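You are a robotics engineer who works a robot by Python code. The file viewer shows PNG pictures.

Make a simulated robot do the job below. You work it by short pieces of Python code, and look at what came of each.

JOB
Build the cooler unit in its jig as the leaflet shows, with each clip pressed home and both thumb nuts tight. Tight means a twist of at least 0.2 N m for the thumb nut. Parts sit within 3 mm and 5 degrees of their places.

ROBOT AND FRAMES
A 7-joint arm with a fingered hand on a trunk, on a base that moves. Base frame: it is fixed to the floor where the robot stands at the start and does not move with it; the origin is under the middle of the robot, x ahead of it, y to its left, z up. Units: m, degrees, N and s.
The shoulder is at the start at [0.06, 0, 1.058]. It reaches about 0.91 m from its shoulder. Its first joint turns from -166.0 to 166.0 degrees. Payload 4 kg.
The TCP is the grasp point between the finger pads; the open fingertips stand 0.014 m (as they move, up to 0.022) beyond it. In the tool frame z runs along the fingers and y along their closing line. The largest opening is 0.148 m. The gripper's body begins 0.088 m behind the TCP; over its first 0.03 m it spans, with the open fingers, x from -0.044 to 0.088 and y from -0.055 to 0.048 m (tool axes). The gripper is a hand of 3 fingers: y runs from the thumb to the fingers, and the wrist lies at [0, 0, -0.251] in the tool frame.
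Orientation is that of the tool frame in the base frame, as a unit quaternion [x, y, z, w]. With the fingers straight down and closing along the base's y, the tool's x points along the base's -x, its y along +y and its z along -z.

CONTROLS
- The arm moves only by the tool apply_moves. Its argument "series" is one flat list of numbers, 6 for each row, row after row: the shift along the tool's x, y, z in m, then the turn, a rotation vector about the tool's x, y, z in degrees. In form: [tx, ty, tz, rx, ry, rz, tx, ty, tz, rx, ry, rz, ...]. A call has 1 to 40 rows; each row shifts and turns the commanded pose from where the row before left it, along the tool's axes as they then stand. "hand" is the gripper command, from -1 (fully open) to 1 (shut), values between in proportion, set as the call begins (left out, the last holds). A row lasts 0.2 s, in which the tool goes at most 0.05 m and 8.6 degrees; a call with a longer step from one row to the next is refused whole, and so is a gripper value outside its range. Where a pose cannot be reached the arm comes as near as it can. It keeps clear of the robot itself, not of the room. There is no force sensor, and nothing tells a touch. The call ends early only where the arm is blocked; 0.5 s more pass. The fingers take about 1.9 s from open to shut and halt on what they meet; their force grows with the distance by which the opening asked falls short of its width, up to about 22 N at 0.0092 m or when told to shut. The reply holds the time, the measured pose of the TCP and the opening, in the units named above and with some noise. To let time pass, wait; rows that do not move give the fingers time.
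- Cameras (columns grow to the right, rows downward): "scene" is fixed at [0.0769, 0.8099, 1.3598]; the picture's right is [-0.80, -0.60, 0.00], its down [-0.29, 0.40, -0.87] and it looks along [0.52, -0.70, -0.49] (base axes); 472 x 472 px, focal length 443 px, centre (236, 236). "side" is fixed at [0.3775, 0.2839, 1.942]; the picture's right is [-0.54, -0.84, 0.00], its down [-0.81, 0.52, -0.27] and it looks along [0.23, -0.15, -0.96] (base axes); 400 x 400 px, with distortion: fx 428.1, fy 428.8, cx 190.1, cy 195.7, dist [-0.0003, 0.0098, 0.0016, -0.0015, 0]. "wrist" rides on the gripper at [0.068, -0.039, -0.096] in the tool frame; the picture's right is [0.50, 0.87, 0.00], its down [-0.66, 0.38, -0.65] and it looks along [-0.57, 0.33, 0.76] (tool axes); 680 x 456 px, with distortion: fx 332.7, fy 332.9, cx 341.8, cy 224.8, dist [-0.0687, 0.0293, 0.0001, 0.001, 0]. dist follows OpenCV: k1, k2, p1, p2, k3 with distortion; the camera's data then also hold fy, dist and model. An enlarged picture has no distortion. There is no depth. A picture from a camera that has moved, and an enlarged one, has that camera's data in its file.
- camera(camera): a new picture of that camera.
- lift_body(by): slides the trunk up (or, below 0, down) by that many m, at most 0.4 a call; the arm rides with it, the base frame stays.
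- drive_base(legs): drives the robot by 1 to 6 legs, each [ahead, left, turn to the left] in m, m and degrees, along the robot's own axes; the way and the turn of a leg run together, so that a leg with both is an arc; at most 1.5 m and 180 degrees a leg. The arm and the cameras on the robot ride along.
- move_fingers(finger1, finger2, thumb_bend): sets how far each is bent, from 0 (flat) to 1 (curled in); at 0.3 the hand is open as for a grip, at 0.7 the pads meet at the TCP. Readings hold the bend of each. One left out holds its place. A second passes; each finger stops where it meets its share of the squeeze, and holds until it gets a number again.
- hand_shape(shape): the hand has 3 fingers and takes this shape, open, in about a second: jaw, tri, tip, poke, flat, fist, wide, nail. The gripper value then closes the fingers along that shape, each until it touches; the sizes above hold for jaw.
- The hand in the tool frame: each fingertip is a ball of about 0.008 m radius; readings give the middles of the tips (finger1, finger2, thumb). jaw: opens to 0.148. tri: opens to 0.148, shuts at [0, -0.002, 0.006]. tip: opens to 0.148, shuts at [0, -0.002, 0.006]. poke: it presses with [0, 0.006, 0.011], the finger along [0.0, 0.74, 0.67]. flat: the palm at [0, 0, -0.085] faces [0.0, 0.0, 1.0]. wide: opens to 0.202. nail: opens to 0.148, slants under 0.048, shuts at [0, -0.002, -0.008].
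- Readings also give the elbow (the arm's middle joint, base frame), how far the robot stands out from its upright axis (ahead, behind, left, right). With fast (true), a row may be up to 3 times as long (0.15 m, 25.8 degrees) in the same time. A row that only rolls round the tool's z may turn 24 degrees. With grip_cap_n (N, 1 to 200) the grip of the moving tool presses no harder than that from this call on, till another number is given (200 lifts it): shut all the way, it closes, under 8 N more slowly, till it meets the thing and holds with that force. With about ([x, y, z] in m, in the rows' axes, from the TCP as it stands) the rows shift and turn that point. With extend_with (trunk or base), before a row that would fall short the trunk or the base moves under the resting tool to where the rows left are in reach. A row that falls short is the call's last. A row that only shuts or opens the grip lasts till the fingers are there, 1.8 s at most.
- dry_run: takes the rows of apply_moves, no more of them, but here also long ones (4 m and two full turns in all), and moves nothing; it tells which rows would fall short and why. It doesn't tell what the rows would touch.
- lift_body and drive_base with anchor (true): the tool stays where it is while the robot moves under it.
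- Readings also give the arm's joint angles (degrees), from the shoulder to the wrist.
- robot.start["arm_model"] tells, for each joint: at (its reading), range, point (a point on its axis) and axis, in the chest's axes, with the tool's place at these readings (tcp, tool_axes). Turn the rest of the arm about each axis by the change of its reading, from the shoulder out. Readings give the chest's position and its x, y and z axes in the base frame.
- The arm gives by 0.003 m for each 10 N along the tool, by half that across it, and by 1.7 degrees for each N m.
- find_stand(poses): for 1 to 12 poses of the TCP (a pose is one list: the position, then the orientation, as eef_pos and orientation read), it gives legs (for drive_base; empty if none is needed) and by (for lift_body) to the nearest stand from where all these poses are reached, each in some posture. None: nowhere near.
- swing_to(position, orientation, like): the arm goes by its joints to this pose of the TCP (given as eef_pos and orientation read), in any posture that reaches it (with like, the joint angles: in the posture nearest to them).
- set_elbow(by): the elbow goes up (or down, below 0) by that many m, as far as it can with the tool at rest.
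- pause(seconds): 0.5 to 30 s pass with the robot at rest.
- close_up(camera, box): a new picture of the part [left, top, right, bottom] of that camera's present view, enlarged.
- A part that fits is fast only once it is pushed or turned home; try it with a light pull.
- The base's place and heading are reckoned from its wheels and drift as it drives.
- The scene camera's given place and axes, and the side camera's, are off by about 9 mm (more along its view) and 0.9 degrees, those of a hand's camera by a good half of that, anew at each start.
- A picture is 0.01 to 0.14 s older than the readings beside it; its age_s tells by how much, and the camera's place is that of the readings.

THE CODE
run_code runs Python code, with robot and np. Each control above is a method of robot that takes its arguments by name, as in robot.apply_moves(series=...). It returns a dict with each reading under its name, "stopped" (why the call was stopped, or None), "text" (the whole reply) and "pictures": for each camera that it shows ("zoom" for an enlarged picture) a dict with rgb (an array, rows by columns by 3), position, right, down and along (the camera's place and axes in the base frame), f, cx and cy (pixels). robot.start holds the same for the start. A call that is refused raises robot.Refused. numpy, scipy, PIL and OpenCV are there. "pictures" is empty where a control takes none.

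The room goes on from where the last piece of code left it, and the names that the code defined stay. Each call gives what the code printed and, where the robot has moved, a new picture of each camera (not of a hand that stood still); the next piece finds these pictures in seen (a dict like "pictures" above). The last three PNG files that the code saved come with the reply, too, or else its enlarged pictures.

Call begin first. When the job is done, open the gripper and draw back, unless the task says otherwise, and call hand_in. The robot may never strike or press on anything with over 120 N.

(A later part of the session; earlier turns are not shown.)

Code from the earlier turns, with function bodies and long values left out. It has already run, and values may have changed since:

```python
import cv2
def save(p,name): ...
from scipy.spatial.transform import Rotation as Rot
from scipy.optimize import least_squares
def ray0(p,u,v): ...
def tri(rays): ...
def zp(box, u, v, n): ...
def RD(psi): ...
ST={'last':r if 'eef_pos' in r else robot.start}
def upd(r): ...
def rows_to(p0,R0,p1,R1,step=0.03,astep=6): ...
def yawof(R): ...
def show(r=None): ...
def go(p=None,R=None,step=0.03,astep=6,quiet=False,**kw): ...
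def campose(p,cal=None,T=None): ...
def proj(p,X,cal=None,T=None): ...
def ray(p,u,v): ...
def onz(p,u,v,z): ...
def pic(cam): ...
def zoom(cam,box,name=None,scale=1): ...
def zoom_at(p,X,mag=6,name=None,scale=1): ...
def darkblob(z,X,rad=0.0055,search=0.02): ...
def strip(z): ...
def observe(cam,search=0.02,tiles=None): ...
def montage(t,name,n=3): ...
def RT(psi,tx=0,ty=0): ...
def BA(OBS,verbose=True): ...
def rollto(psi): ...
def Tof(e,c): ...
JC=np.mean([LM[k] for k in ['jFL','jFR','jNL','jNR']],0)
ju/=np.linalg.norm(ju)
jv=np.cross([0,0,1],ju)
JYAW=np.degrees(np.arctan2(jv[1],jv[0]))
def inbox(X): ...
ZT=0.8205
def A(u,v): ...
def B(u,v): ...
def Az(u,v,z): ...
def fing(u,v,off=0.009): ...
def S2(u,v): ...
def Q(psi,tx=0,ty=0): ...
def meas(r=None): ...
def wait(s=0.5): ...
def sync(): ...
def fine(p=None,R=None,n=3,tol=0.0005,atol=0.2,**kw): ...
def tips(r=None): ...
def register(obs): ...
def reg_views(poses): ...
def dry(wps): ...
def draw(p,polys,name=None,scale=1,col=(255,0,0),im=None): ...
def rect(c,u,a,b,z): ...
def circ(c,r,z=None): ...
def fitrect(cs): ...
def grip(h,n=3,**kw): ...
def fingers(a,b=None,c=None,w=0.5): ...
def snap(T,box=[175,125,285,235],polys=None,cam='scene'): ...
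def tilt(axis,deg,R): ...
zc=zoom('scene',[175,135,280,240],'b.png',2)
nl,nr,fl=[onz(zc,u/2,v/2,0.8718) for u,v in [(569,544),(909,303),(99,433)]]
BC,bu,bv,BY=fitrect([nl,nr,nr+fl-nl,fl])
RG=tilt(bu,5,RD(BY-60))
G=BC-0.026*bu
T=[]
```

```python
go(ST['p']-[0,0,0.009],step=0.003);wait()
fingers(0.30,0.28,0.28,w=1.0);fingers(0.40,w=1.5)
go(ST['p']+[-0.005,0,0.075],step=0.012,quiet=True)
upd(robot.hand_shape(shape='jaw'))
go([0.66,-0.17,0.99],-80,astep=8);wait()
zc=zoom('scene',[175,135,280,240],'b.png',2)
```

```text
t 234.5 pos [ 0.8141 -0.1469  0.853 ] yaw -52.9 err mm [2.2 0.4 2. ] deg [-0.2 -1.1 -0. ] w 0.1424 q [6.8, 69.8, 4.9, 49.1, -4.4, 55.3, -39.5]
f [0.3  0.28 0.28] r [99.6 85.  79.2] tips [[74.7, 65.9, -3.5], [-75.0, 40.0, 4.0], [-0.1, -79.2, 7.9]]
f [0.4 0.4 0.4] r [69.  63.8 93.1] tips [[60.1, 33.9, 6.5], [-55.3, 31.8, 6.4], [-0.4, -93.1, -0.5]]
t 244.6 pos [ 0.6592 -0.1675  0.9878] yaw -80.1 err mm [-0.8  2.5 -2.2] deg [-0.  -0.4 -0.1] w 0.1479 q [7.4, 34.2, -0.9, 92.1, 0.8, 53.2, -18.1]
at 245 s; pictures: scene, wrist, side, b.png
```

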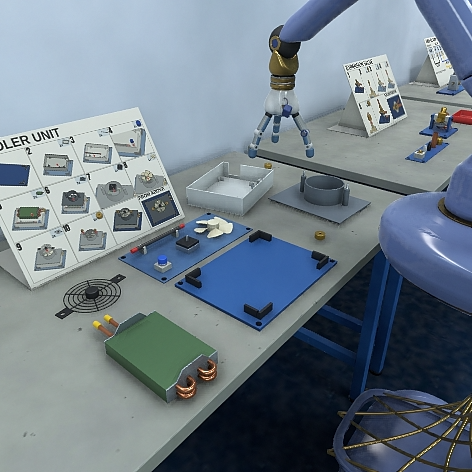

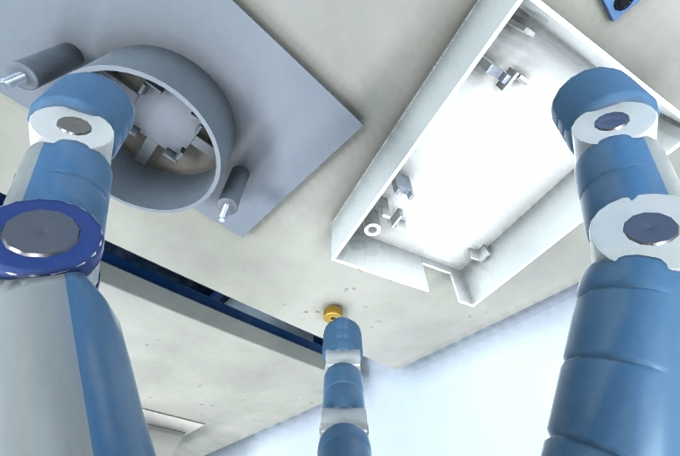

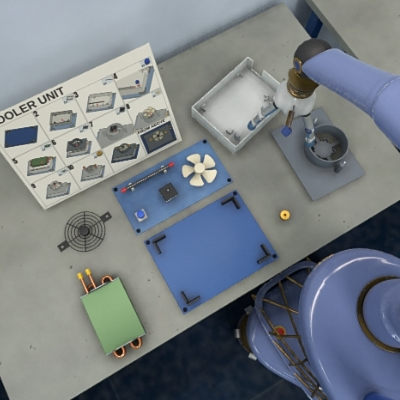

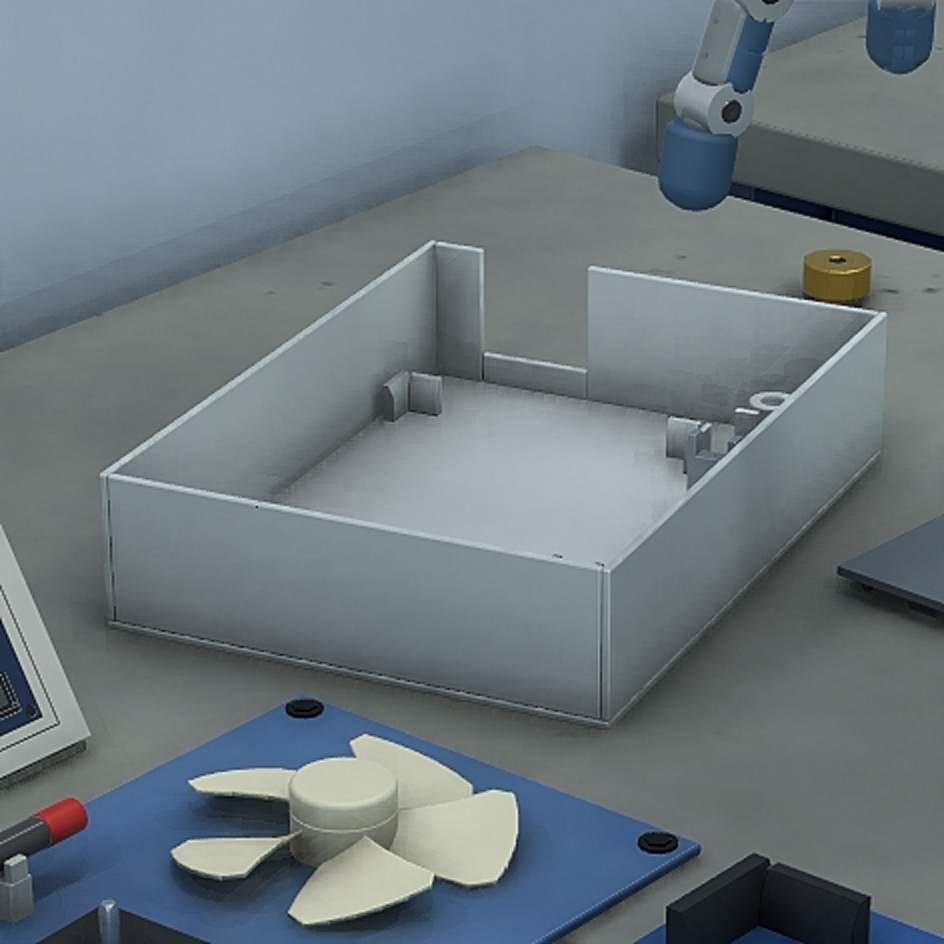

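```python
BC,bu,bv,BY=fitrect([onz(zc,u/2,v/2,0.8718) for u,v in [(608,572),(887,313),(434,241),(101,474)]]);print(BC,BY)
RG=tilt(bu,16,RD(BY-90));print(RG[:,2])
def tcp_for(point,R,toolpt): return np.array(point)-R@np.array(toolpt)
WP=BC-0.002*bu-0.0833*bv;WP[2]=ZT+0.017
G=tcp_for(WP,RG,[0,-0.003,0.006]);print(G)
go(G+[-0.01,0,0.10],RG,hand=0.6,quiet=True)
fine(G+[0,0,0.05],n=2);print([inbox(t) for t in tips()])
p=pic('wrist');draw(p,[rect(BC,bu,0.228,0.167,0.8718)],'a.png',1.3)
```

```text
size 0.23004279070318842 0.16857432362283825
[ 0.804  -0.1547  0.8718] 12.238134653529857
[ 0.2694  0.0584 -0.9613]
[ 0.7233 -0.1701  0.8441]
t 249.7 pos [ 0.7225 -0.1687  0.8932] yaw -77.9 err mm [-0.8  1.5 -0.9] deg [ 0.3 -0.1 -0. ] w 0.0295 q [13.7, 45.0, 5.2, 94.6, 6.0, 25.9, -27.3]
[array([-22.9, -70.1,  70.2]), array([ 16.9, -71.1,  69.8]), array([  -2.7, -103.1,   61.5])]
at 250 s; pictures: scene, wrist, side, a.png
```

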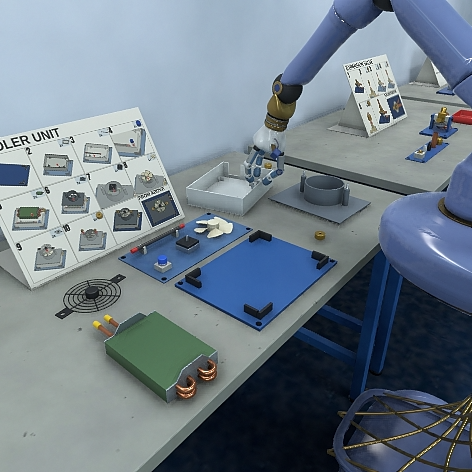

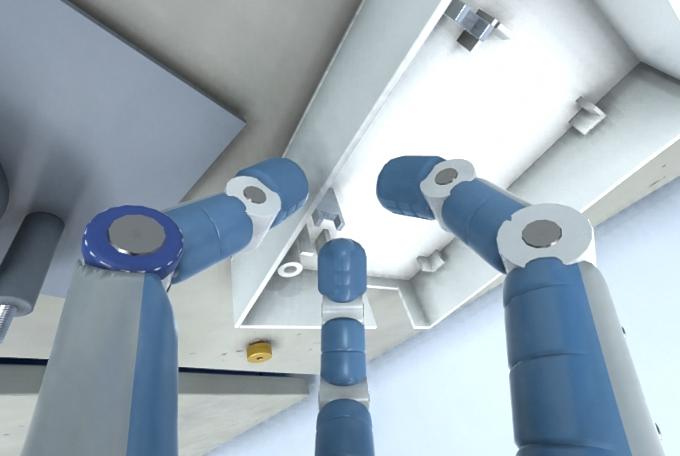

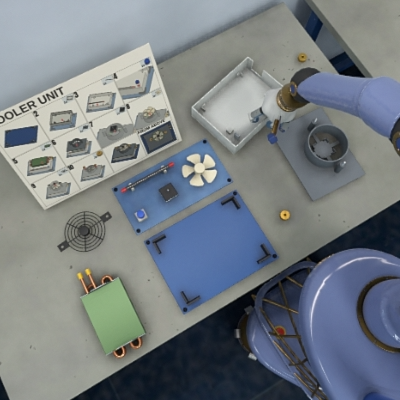

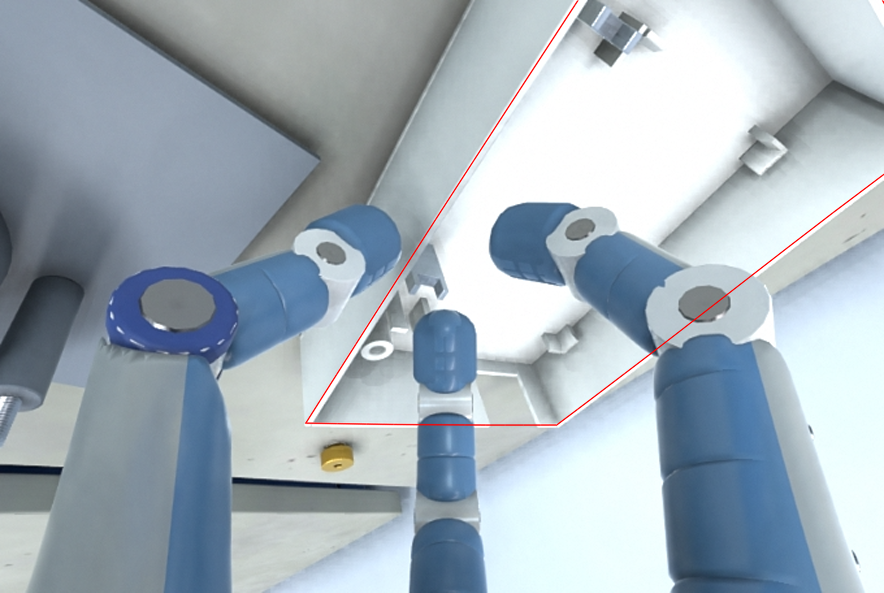

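```python
T=[]
go(G+[0.001,0,0.0115],step=0.008);wait();print([inbox(t) for t in tips()])
grip(1,grip_cap_n=200);show();snap(T,polys=[rect(BC,bu,0.228,0.167,0.8718)])
go(ST['p']+[0,0,0.02],step=0.003);wait();snap(T,polys=[rect(BC,bu,0.228,0.167,0.8718+0.02)]);print(ST['last']['fingertips'])
montage(T,'a.png',2)
```

```text
t 251.2 pos [ 0.7245 -0.1695  0.8532] yaw -77.9 err mm [ 0.1  0.7 -2.4] deg [ 0.3 -0.1 -0. ] w 0.0295 q [13.9, 49.9, 5.5, 93.7, 5.9, 21.9, -27.9]
[array([-22.7, -68.8,  30. ]), array([ 17.1, -69.8,  29.6]), array([  -2.5, -101.8,   21.3])]
w 0.0043 tips [[5.2, 4.3, 5.2], [-5.0, 3.3, 4.8], [0.6, -10.2, 4.1]]
t 254.1 pos [ 0.7246 -0.1693  0.852 ] yaw -77.9 err mm [ 0.2  0.9 -3.6] deg [ 0.3  0.2 -0. ] w 0.0043 q [13.8, 50.0, 5.4, 93.5, 5.9, 22.0, -27.8]
t 255.8 pos [ 0.7245 -0.1701  0.8732] yaw -77.9 err mm [ 0.1  0.1 -2.4] deg [ 0.2  0.3 -0. ] w 0.0044 q [13.6, 47.6, 5.2, 93.7, 5.8, 24.5, -27.3]
[[0.0052, 0.0043, 0.0052], [-0.005, 0.0033, 0.0048], [0.0006, -0.0102, 0.0041]]
at 256 s; pictures: scene, wrist, side, a.png
```

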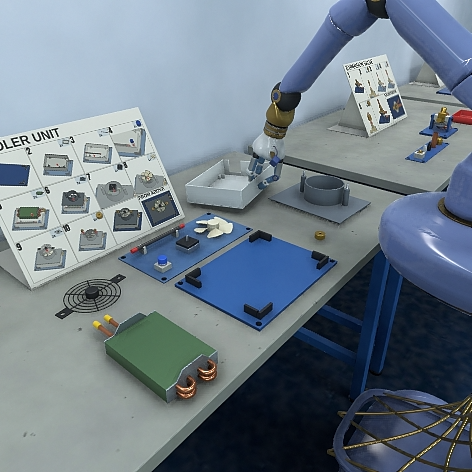

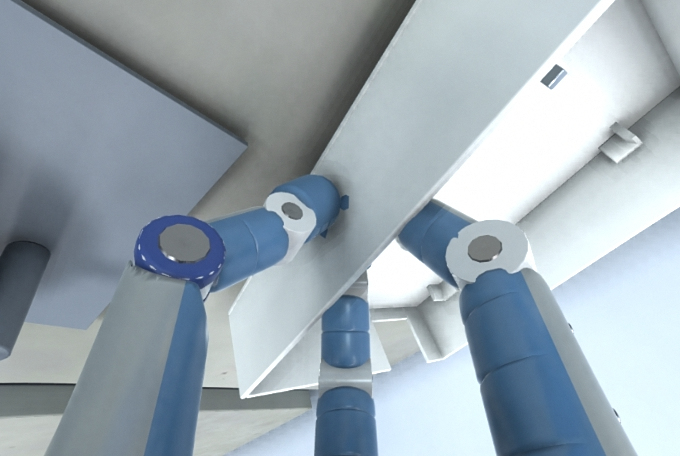

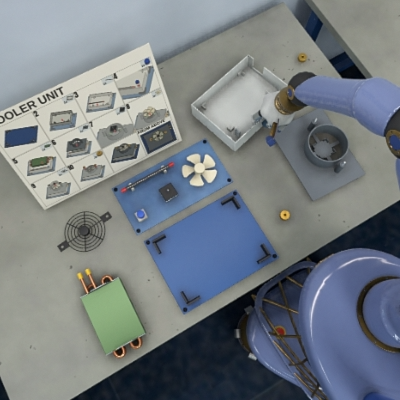

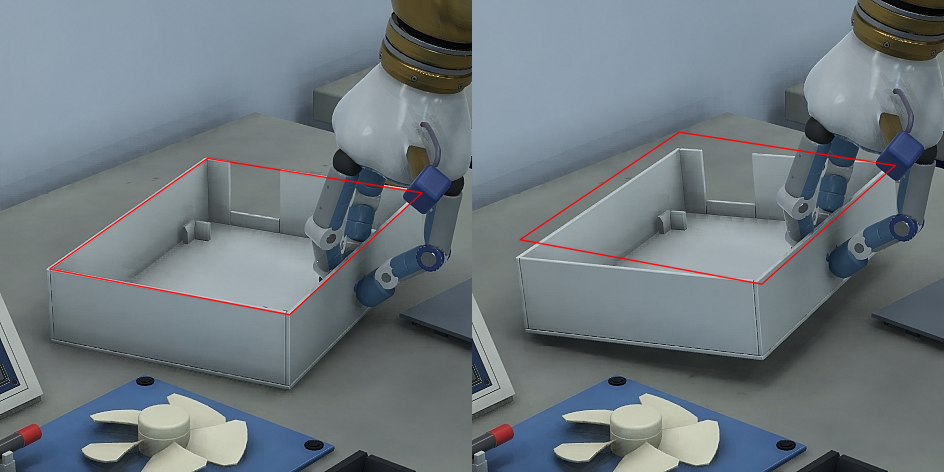

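```python
go(ST['p']+[-0.005,-0.005,0.10],step=0.008)
RJ=tilt(ju,20,RD(JYAW-90))
PJ=JC-0.002*ju-0.0855*jv
dry([([0.58,-0.12,0.975],tilt(bu,20,RD(BY-90))),([PJ[0],PJ[1],0.96],RJ),([PJ[0],PJ[1],0.86],RJ)])
```

```text
t 259.4 pos [ 0.7184 -0.1748  0.9715] yaw -77.9 err mm [-1.   0.4 -4.1] deg [ 0.2  0.3 -0. ] w 0.0044 q [12.9, 36.2, 2.9, 93.7, 7.8, 35.9, -28.2]
every row is in reach
fingertips at the last pose, as now bent (base frame): [[0.424, 0.155, 0.856], [0.424, 0.145, 0.856], [0.411, 0.15, 0.851]]
at 259 s; pictures: scene, wrist, side
```

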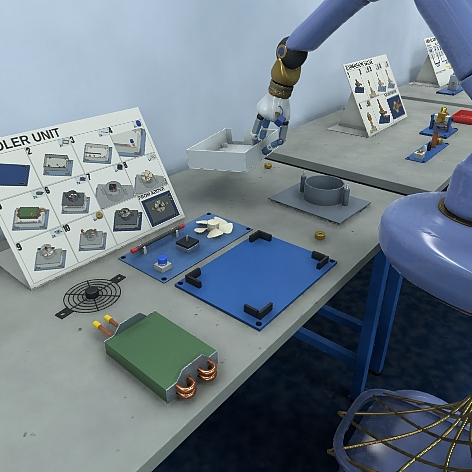

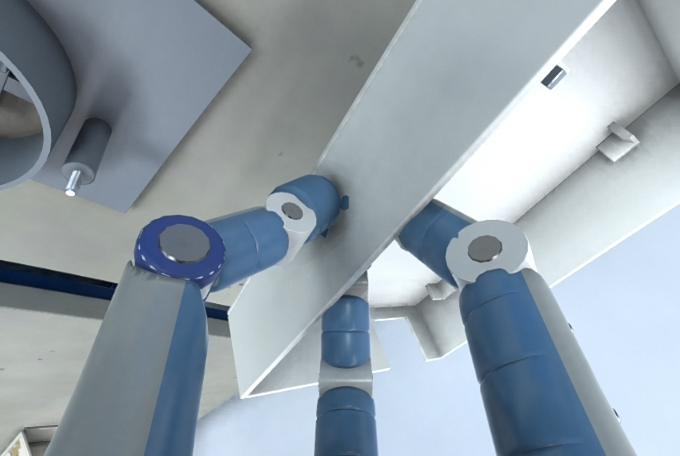

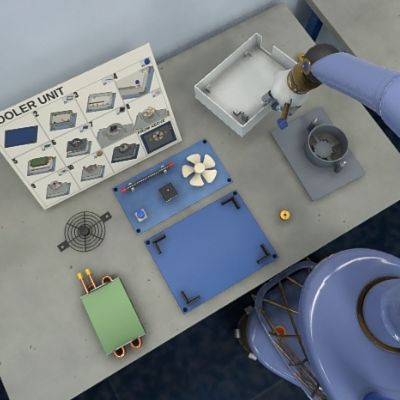

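```python
go([0.60,-0.12,0.975],tilt(bu,19,RD(BY-90)),step=0.012)
go([0.54,0.10,0.965],RJ,step=0.012)
go([PJ[0],PJ[1],0.95],RJ,step=0.012)
fine([PJ[0],PJ[1],0.905],RJ,n=1,step=0.008)
zc=zoom('scene',[175,175,335,335],'a.png',2.2);zs=zoom('side',[135,170,290,325],'b.png',2.6)
```

```text
t 262.3 pos [ 0.5995 -0.1195  0.9726] yaw -77.9 err mm [-0.5  0.5 -2.4] deg [ 0.2  0.4 -0.1] w 0.0043 q [12.1, 18.7, 6.9, 125.3, 11.3, 18.6, -27.8]
t 266.7 pos [0.5383 0.0995 0.9661] yaw -92.2 err mm [-1.7 -0.5  1.1] deg [0.2 0.2 0.1] w 0.0043 q [-57.8, 21.2, -26.5, 126.6, -7.0, 18.3, 43.0]
t 269.3 pos [0.4173 0.1459 0.9512] yaw -92.1 err mm [-3.6 -0.2  1.2] deg [0.1 0.2 0.2] w 0.0043 q [-91.8, 19.5, -40.3, 137.8, -13.9, 16.4, 69.8]
t 272.3 pos [0.4233 0.1464 0.9034] yaw -92.5 err mm [ 2.4  0.3 -1.6] deg [ 0.1  0.  -0.3] w 0.0043 q [-85.6, 28.5, -34.3, 137.7, -10.6, 7.6, 69.4]
at 272 s; pictures: scene, wrist, side, a.png, b.png
```

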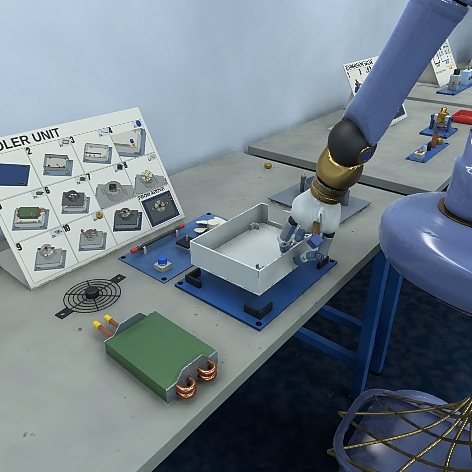

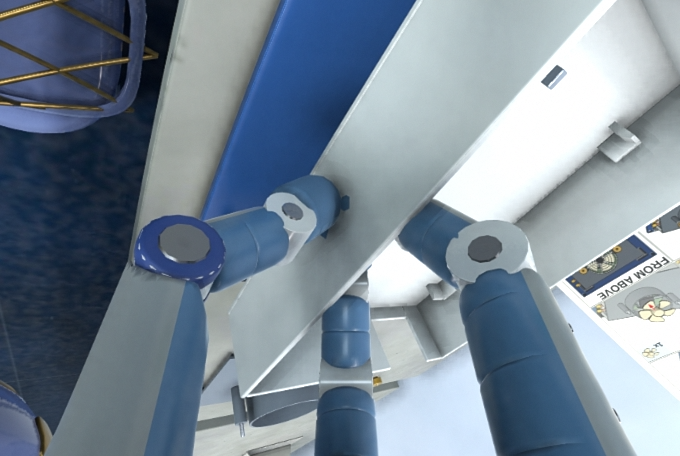

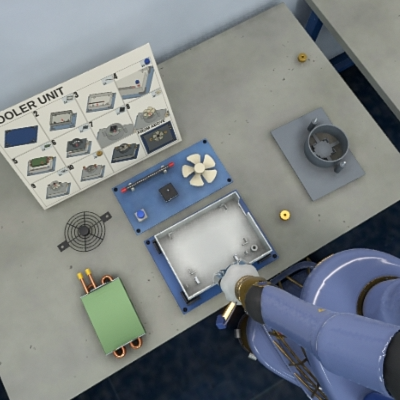

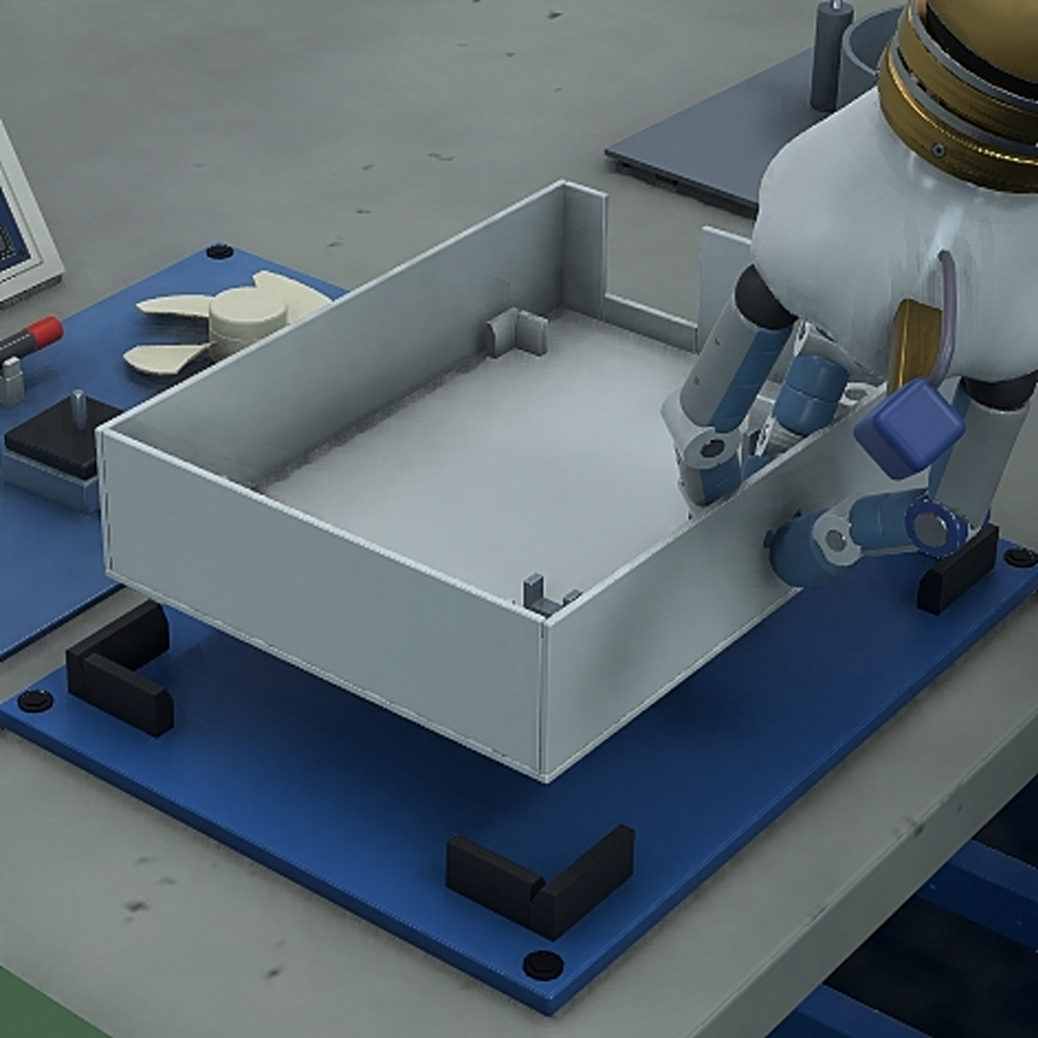

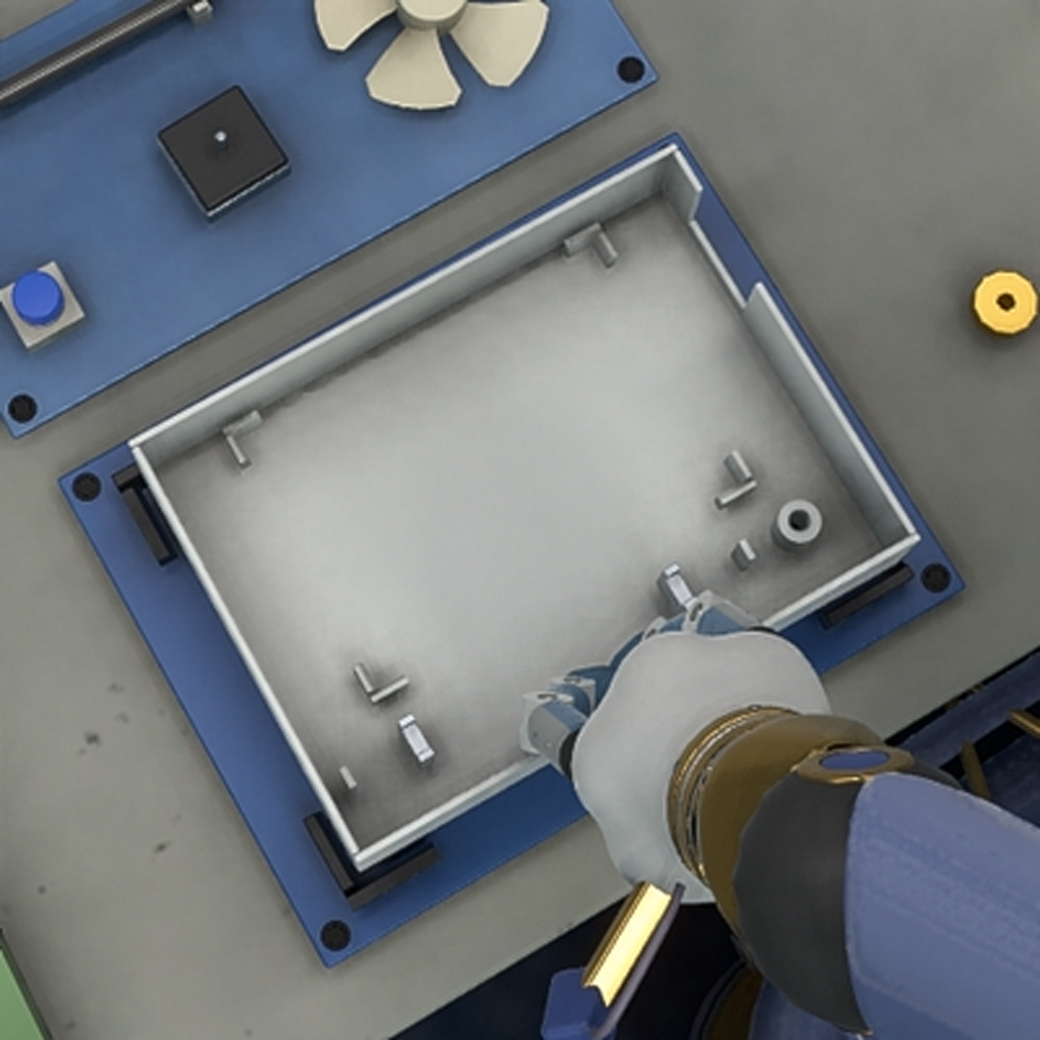

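```python
RJG=np.array([ju,jv,[0,0,1.]]).T;ZJ=0.8283;OJ=np.array([JC[0],JC[1],ZJ])
def J(u,v,z): return OJ+RJG@np.array([u,v,z])/1000
def inJ(X): return np.round((np.array(X)-OJ)@RJG*1000,1)
def fit_pose(obs,x0=np.zeros(6),free=None):
    # obs: (pic,scale,model point mm,(u,v)); pose in jig frame: mm, deg
    free=list(range(6)) if free is None else free
    def full(y):
        x=np.array(x0,float);x[free]=y;return x
    def res(y):
        x=full(y);R=Rot.from_rotvec(np.radians(x[3:])).as_matrix();out=[]
        for z,s,m,uv in obs:
            X=J(*(x[:3]+R@np.array(m,float)));o,Rc=campose(z)
            out+=list((proj(z,X)-np.array(uv)/s)/z['f']*((X-o)@Rc[:,2])*1000)
        return np.array(out)
    s=least_squares(res,np.array(x0,float)[free]);x=full(s.x);print('pose',x.round(2),'res',res(s.x).round(1));return x
def posed(x,P):
    R=Rot.from_rotvec(np.radians(x[3:])).as_matrix();return np.array([J(*(x[:3]+R@np.array(m,float))) for m in P])
a,b,h=115,84.3,51.3
xh=fit_pose([(zc,2.2,(-a,b,h),(96,431)),(zc,2.2,(a,b,h),(563,180)),(zc,2.2,(-a,-b,h),(545,624)),(zc,2.2,(-a,-b,0),(546,783)),(zc,2.2,(-a,b,0),(106,575)),
 (zs,2.6,(-a,b,h),(130,443)),(zs,2.6,(a,b,h),(675,145)),(zs,2.6,(a,-b,h),(920,538)),(zs,2.6,(-a,-b,h),(360,863))],[0,0,40,0,0,0])
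z1=dict(np.load('x.npz')) if False else None
for n,uv in [('NL outer bottom',(555,937)),('NL left end outer',(447,886)),('NL near end outer',(634,874)),('FL end outer',(158,737)),('FL end inner',(174,725)),('NR end outer',(940,615)),('NR end inner',(919,606))]:
    print(n,inJ(onz(zc,uv[0]/2.2,uv[1]/2.2,ZJ)))
print('bracket top',tri([ray(zc,634/2.2,829/2.2),ray(zs,440/2.6,857/2.6)]))
```

```text
pose [ 0.33 -1.24 43.18 -0.97  0.09 -0.75] res [ 0.1 -0.5  0.2  0.2  1.2  0.2  0.2  0.1  0.1  0.4 -0.7  0.   0.3 -0.3  0.2 -0.3 -1.3 -0.4]
NL outer bottom [-121.8  -92.9    0. ]
NL left end outer [-123.3  -56.1    0. ]
NL near end outer [-85.4 -93.9   0. ]
FL end outer [-123.    56.3    0. ]
FL end inner [-115.4   56.8    0. ]
NR end outer [ 87.2 -94.2   0. ]
NR end inner [ 87.5 -86.3   0. ]
bracket top (array([0.4161, 0.2306, 0.8446]), [0.11, 0.11])
at 272 s; pictures: none, as the robot has not moved
```

```python
def Tj(x):
    T=np.eye(4);T[:3,:3]=RJG@Rot.from_rotvec(np.radians(x[3:])).as_matrix();T[:3,3]=J(*x[:3]);return T
def Th():
    p,R=meas();T=np.eye(4);T[:3,:3]=R;T[:3,3]=p;return T
def hold(x): ST['held']=np.linalg.inv(Th())@Tj(np.array(x,float))
def handfor(x):
    T=Tj(np.array(x,float))@np.linalg.inv(ST['held']);return T[:3,3],T[:3,:3]
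def heldpose():
    T=Th()@ST['held'];return np.r_[inJ(T[:3,3]),np.degrees(Rot.from_matrix(RJG.T@T[:3,:3]).as_rotvec()).round(2)]
hold(xh)
fine(*handfor([0,-0.5,21,0,0,0]),step=0.005,n=2);print(heldpose())
HB=[np.array([(-a,-b,z),(a,-b,z),(a,b,z),(-a,b,z),(-a,-b,z)]) for z in (0,h)]
zc=zoom('scene',[175,185,335,345]);draw(zc,[posed(heldpose(),P) for P in HB],'a.png',2.2)
```

```text
t 276.7 pos [0.4209 0.1447 0.8787] yaw -92.2 err mm [-2.5 -1.  -1.1] deg [ 0.2 -0.2 -0.4] w 0.0043 q [-86.1, 34.0, -33.7, 138.2, -9.3, 2.0, 70.5]
[ 1.6  -2.9  20.1   0.17  0.22 -0.4 ]
at 277 s; pictures: scene, wrist, side, a.png
```

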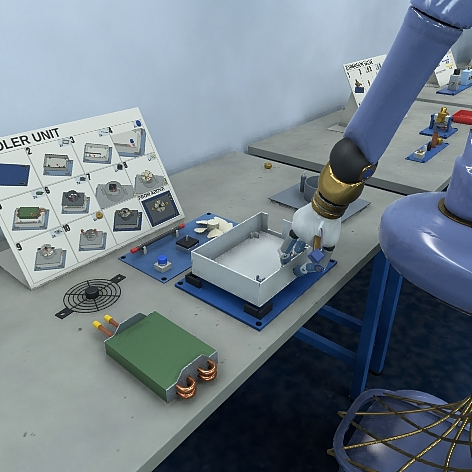

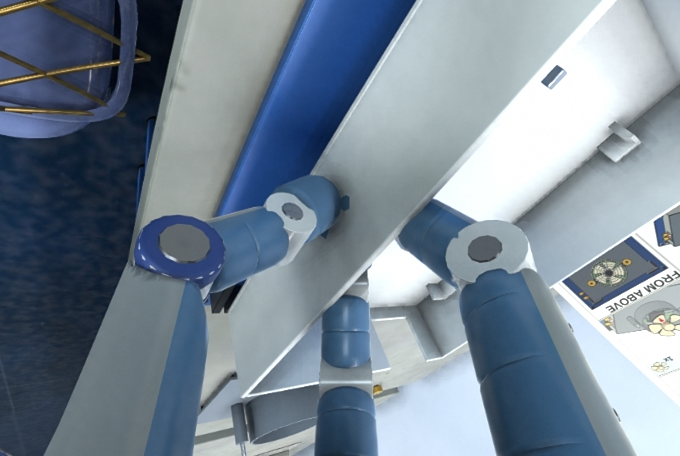

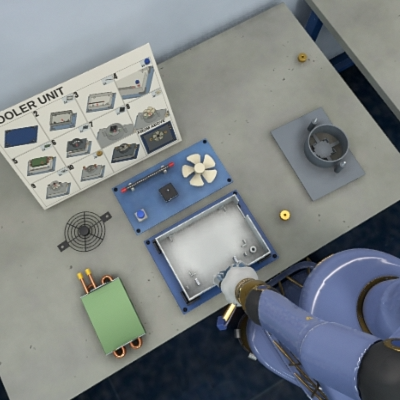

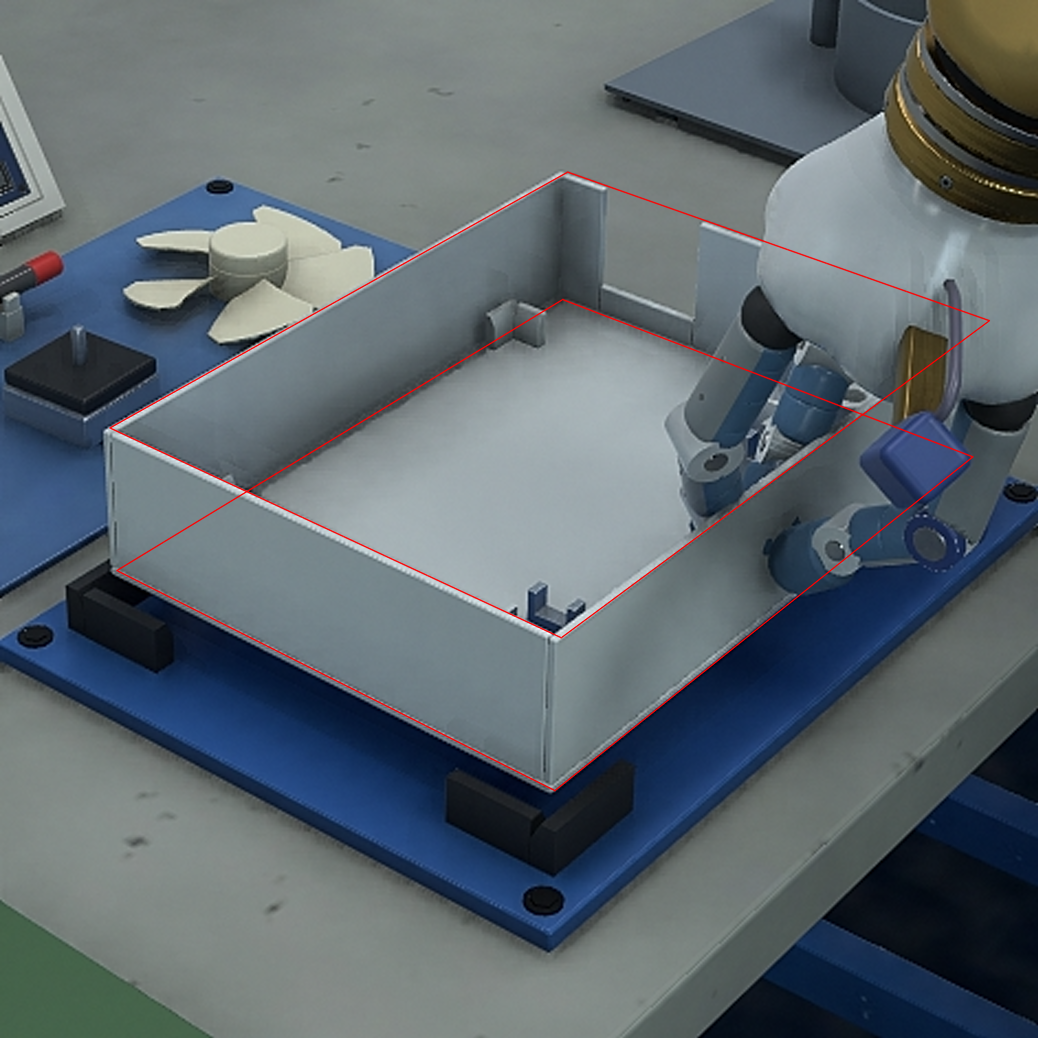

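```python
sync()
go(ST['p']+0.001*jv+[0,0,-0.010],step=0.002);wait();print(heldpose())
go(ST['p']+[0,0,-0.0095],step=0.002);wait();print(heldpose())
zc=zoom('scene',[175,185,335,345]);draw(zc,[posed(np.zeros(6),P) for P in HB],'a.png',2.2)
```

```text
t 278.1 pos [0.4243 0.1449 0.8682] yaw -92.2 err mm [ 2.4  0.2 -0.5] deg [-0.2  0.  -0. ] w 0.0043 q [-84.7, 36.1, -32.5, 137.7, -9.0, 0.3, 70.6]
[ 1.1   0.3   9.8   0.17  0.22 -0.4 ]
t 280.0 pos [0.4227 0.1461 0.8603] yaw -92.2 err mm [0.8 1.4 1.1] deg [0. 0. 0.] w 0.0044 q [-84.6, 37.8, -31.8, 137.6, -8.4, -1.1, 71.0]
[-0.1  -1.1   1.9   0.25  0.11 -0.25]
at 280 s; pictures: scene, wrist, side, a.png
```

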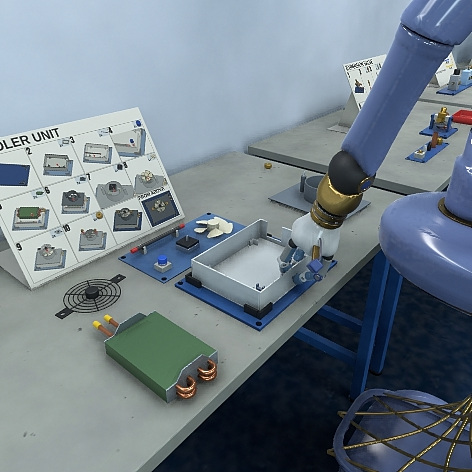

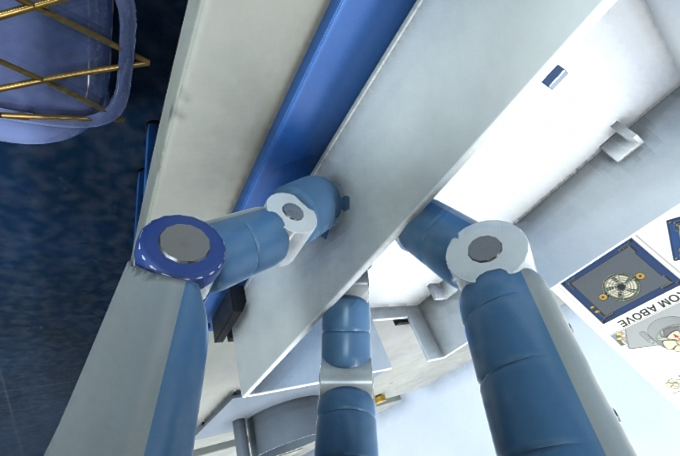

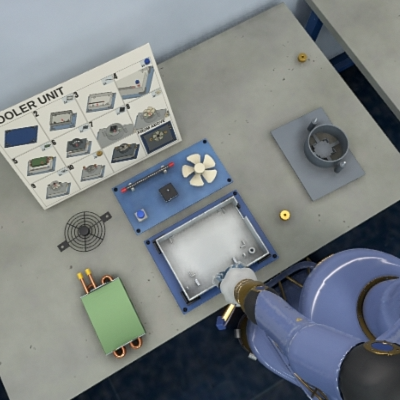

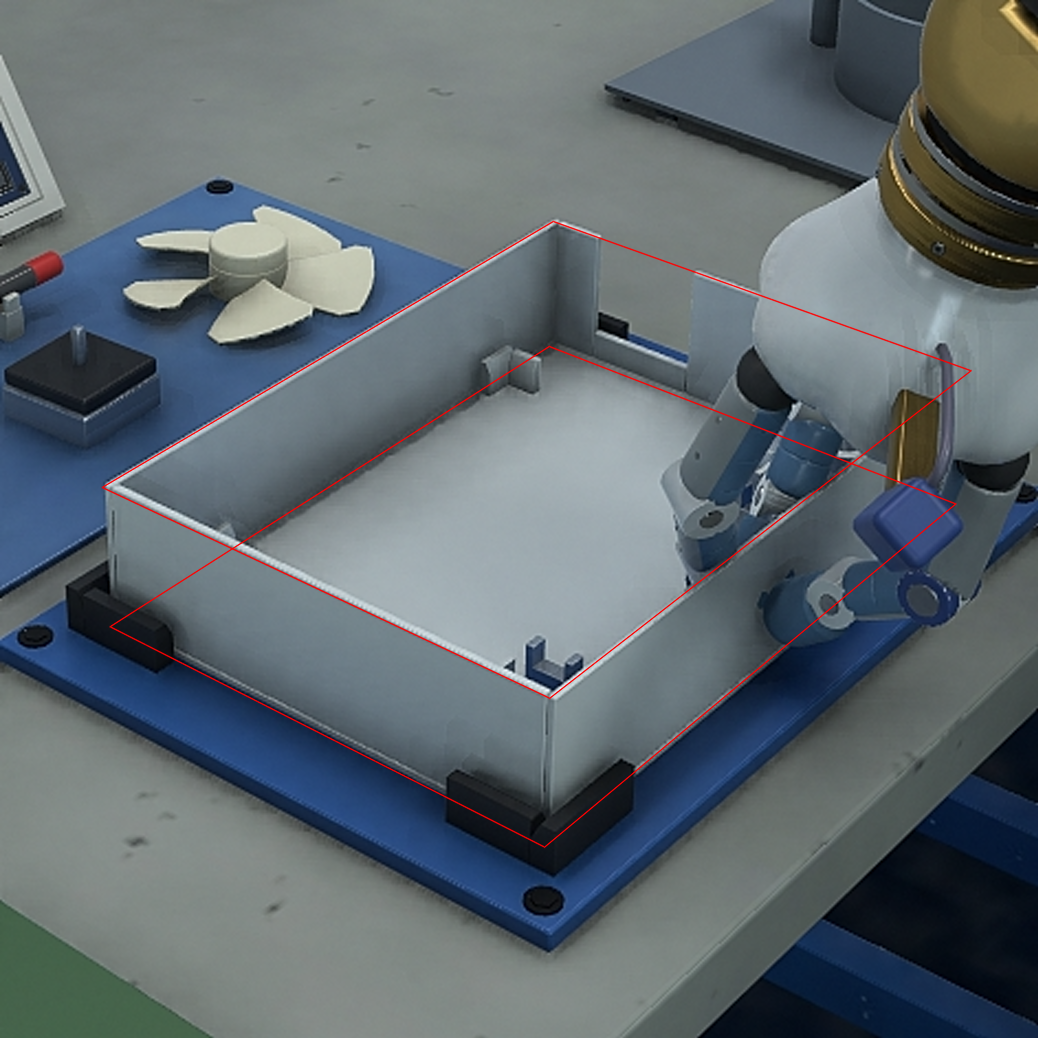

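```python
go(ST['p']+[0,0,-0.0015],step=0.002);wait()
grip(0.62,n=5)
go(ST['p']+[0.001,0,0.07],step=0.008)
go([0.52,0.12,1.0],-60,hand=-1)
wait()
zc=zoom('scene',[175,190,335,350],'a.png',2.2);zs=zoom('side',[135,170,290,325],'b.png',2.6)
```

```text
t 280.8 pos [0.4226 0.1461 0.8601] yaw -92.0 err mm [0.7 1.4 2.4] deg [-0.2 -0.2  0.1] w 0.0046 q [-84.5, 37.8, -31.7, 137.6, -8.4, -1.2, 71.0]
w 0.0293 tips [[19.0, 12.2, 6.0], [-18.4, 11.8, 5.9], [-0.2, -22.7, 6.2]]
t 286.1 pos [0.4247 0.1444 0.9298] yaw -92.0 err mm [ 1.8 -0.3  2.1] deg [-0.1 -0.1  0.1] w 0.0293 q [-90.8, 24.8, -39.9, 138.1, -11.0, 10.8, 68.3]
t 288.0 pos [0.5225 0.1196 1.0013] yaw -59.5 err mm [ 2.5 -0.4  1.3] deg [ 0.  -0.2  0.5] w 0.1479 q [-37.2, 22.1, -7.3, 110.4, 3.6, 47.6, -2.0]
at 288 s; pictures: scene, wrist, side, a.png, b.png
```

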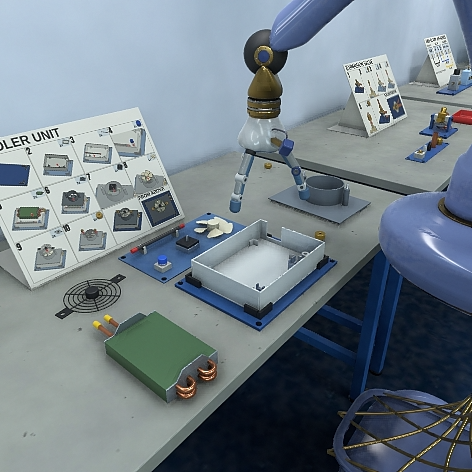

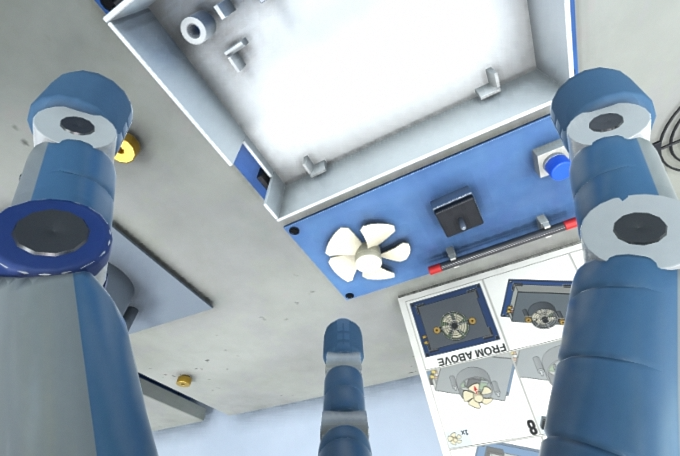

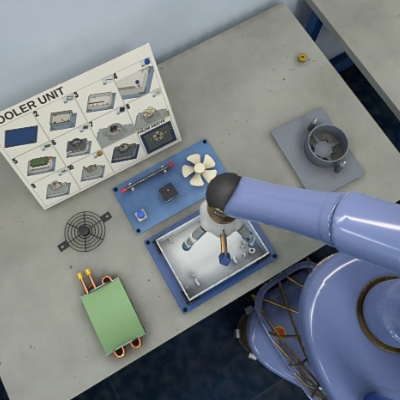

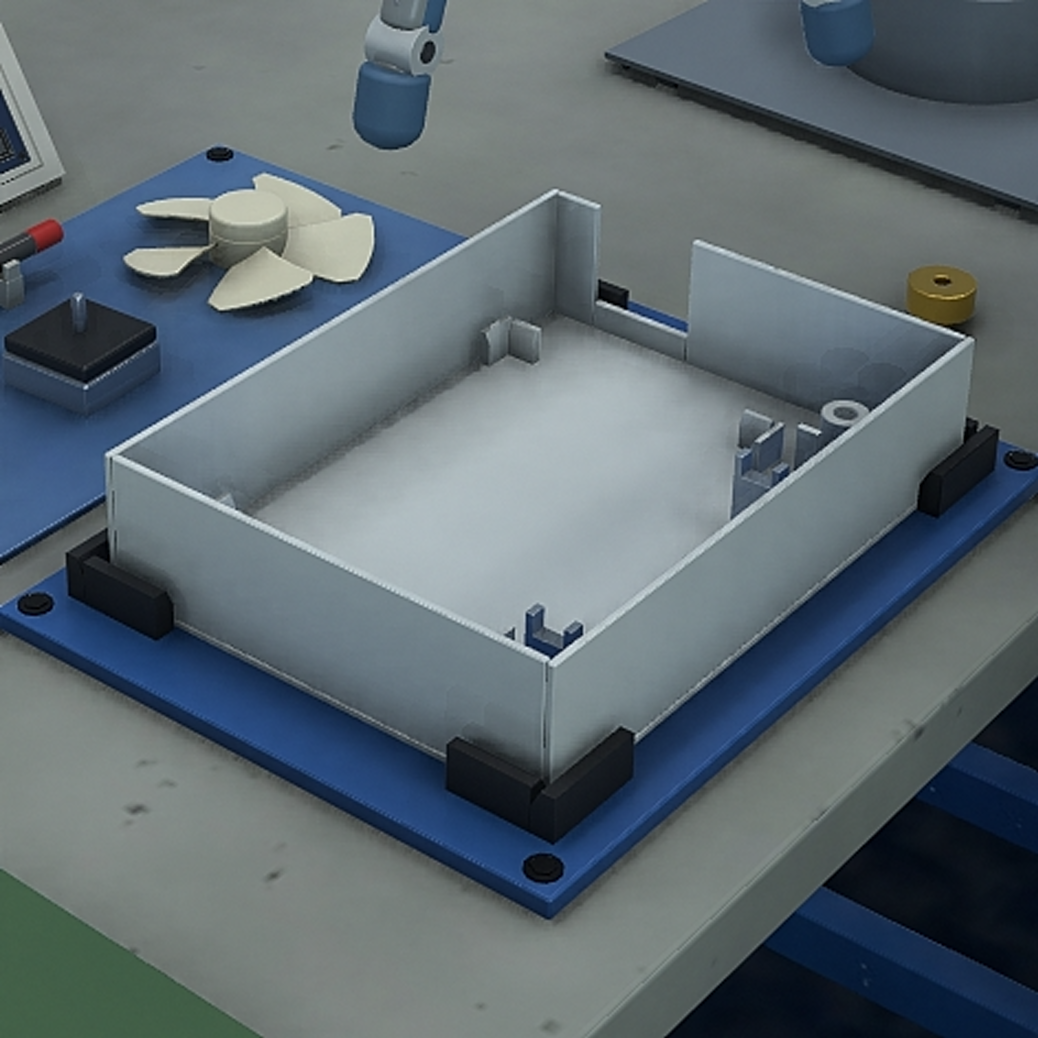

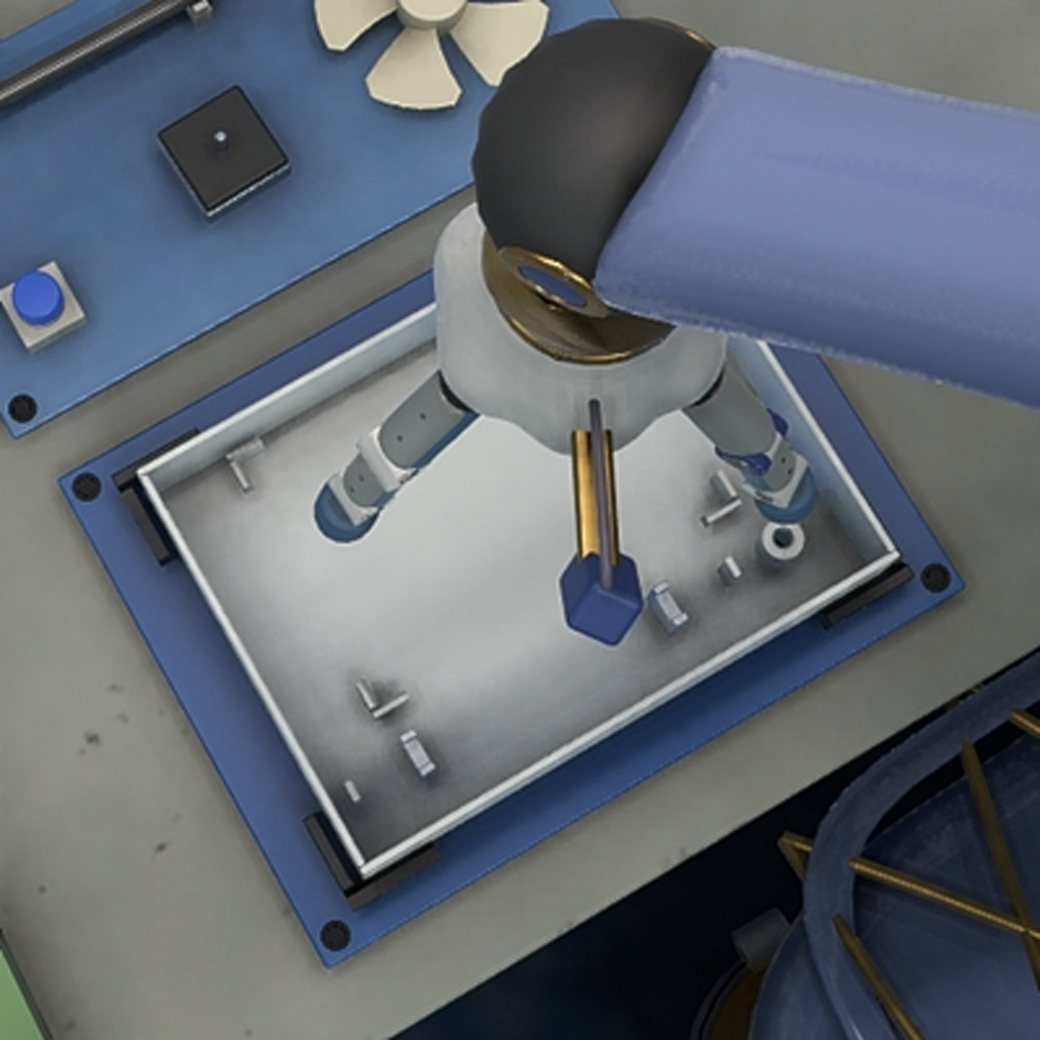

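```python
xh=fit_pose([(zc,2.2,(-a,b,h),(105,455)),(zc,2.2,(a,b,h),(555,189)),(zc,2.2,(-a,-b,h),(551,666)),(zc,2.2,(a,-b,h),(974,339)),
 (zs,2.6,(-a,b,h),(138,471)),(zs,2.6,(a,-b,h),(902,555)),(zs,2.6,(-a,-b,h),(366,875))],[0,0,0,0,0,0])
go([0.50,-0.22,1.03],-60,step=0.04);wait()
zA=zoom('side',[212,225,279,292]);zB=zoom('side',[165,245,232,312]);zC=zoom('scene',[255,230,334,309]);zD=zoom('scene',[215,250,294,329])
def big(z,n=700): return cv2.resize(z['rgb'],(n,n),interpolation=cv2.INTER_CUBIC)
montage([big(zA),big(zC)],'a.png',2);montage([big(zB),big(zD)],'b.png',2)
zE=zoom('side',[112,150,192,230]);zF=zoom('scene',[118,205,205,292]);montage([big(zE),big(zF)],'c.png',2)
```

```text
pose [ 0.19 -1.26  0.35  0.09  0.06  0.05] res [ 0.3 -0.1  0.5  0.   1.   0.1  0.3 -0.  -0.3  0.3 -0.6 -0.5 -1.1 -0.6]
t 290.7 pos [ 0.5029 -0.2226  1.0316] yaw -59.6 err mm [ 2.9 -2.6  1.6] deg [ 0.2 -0.1  0.4] w 0.1479 q [0.3, 11.1, -21.6, 121.0, 5.6, 48.8, -55.1]
at 291 s; pictures: scene, wrist, side, a.png, b.png, c.png
```

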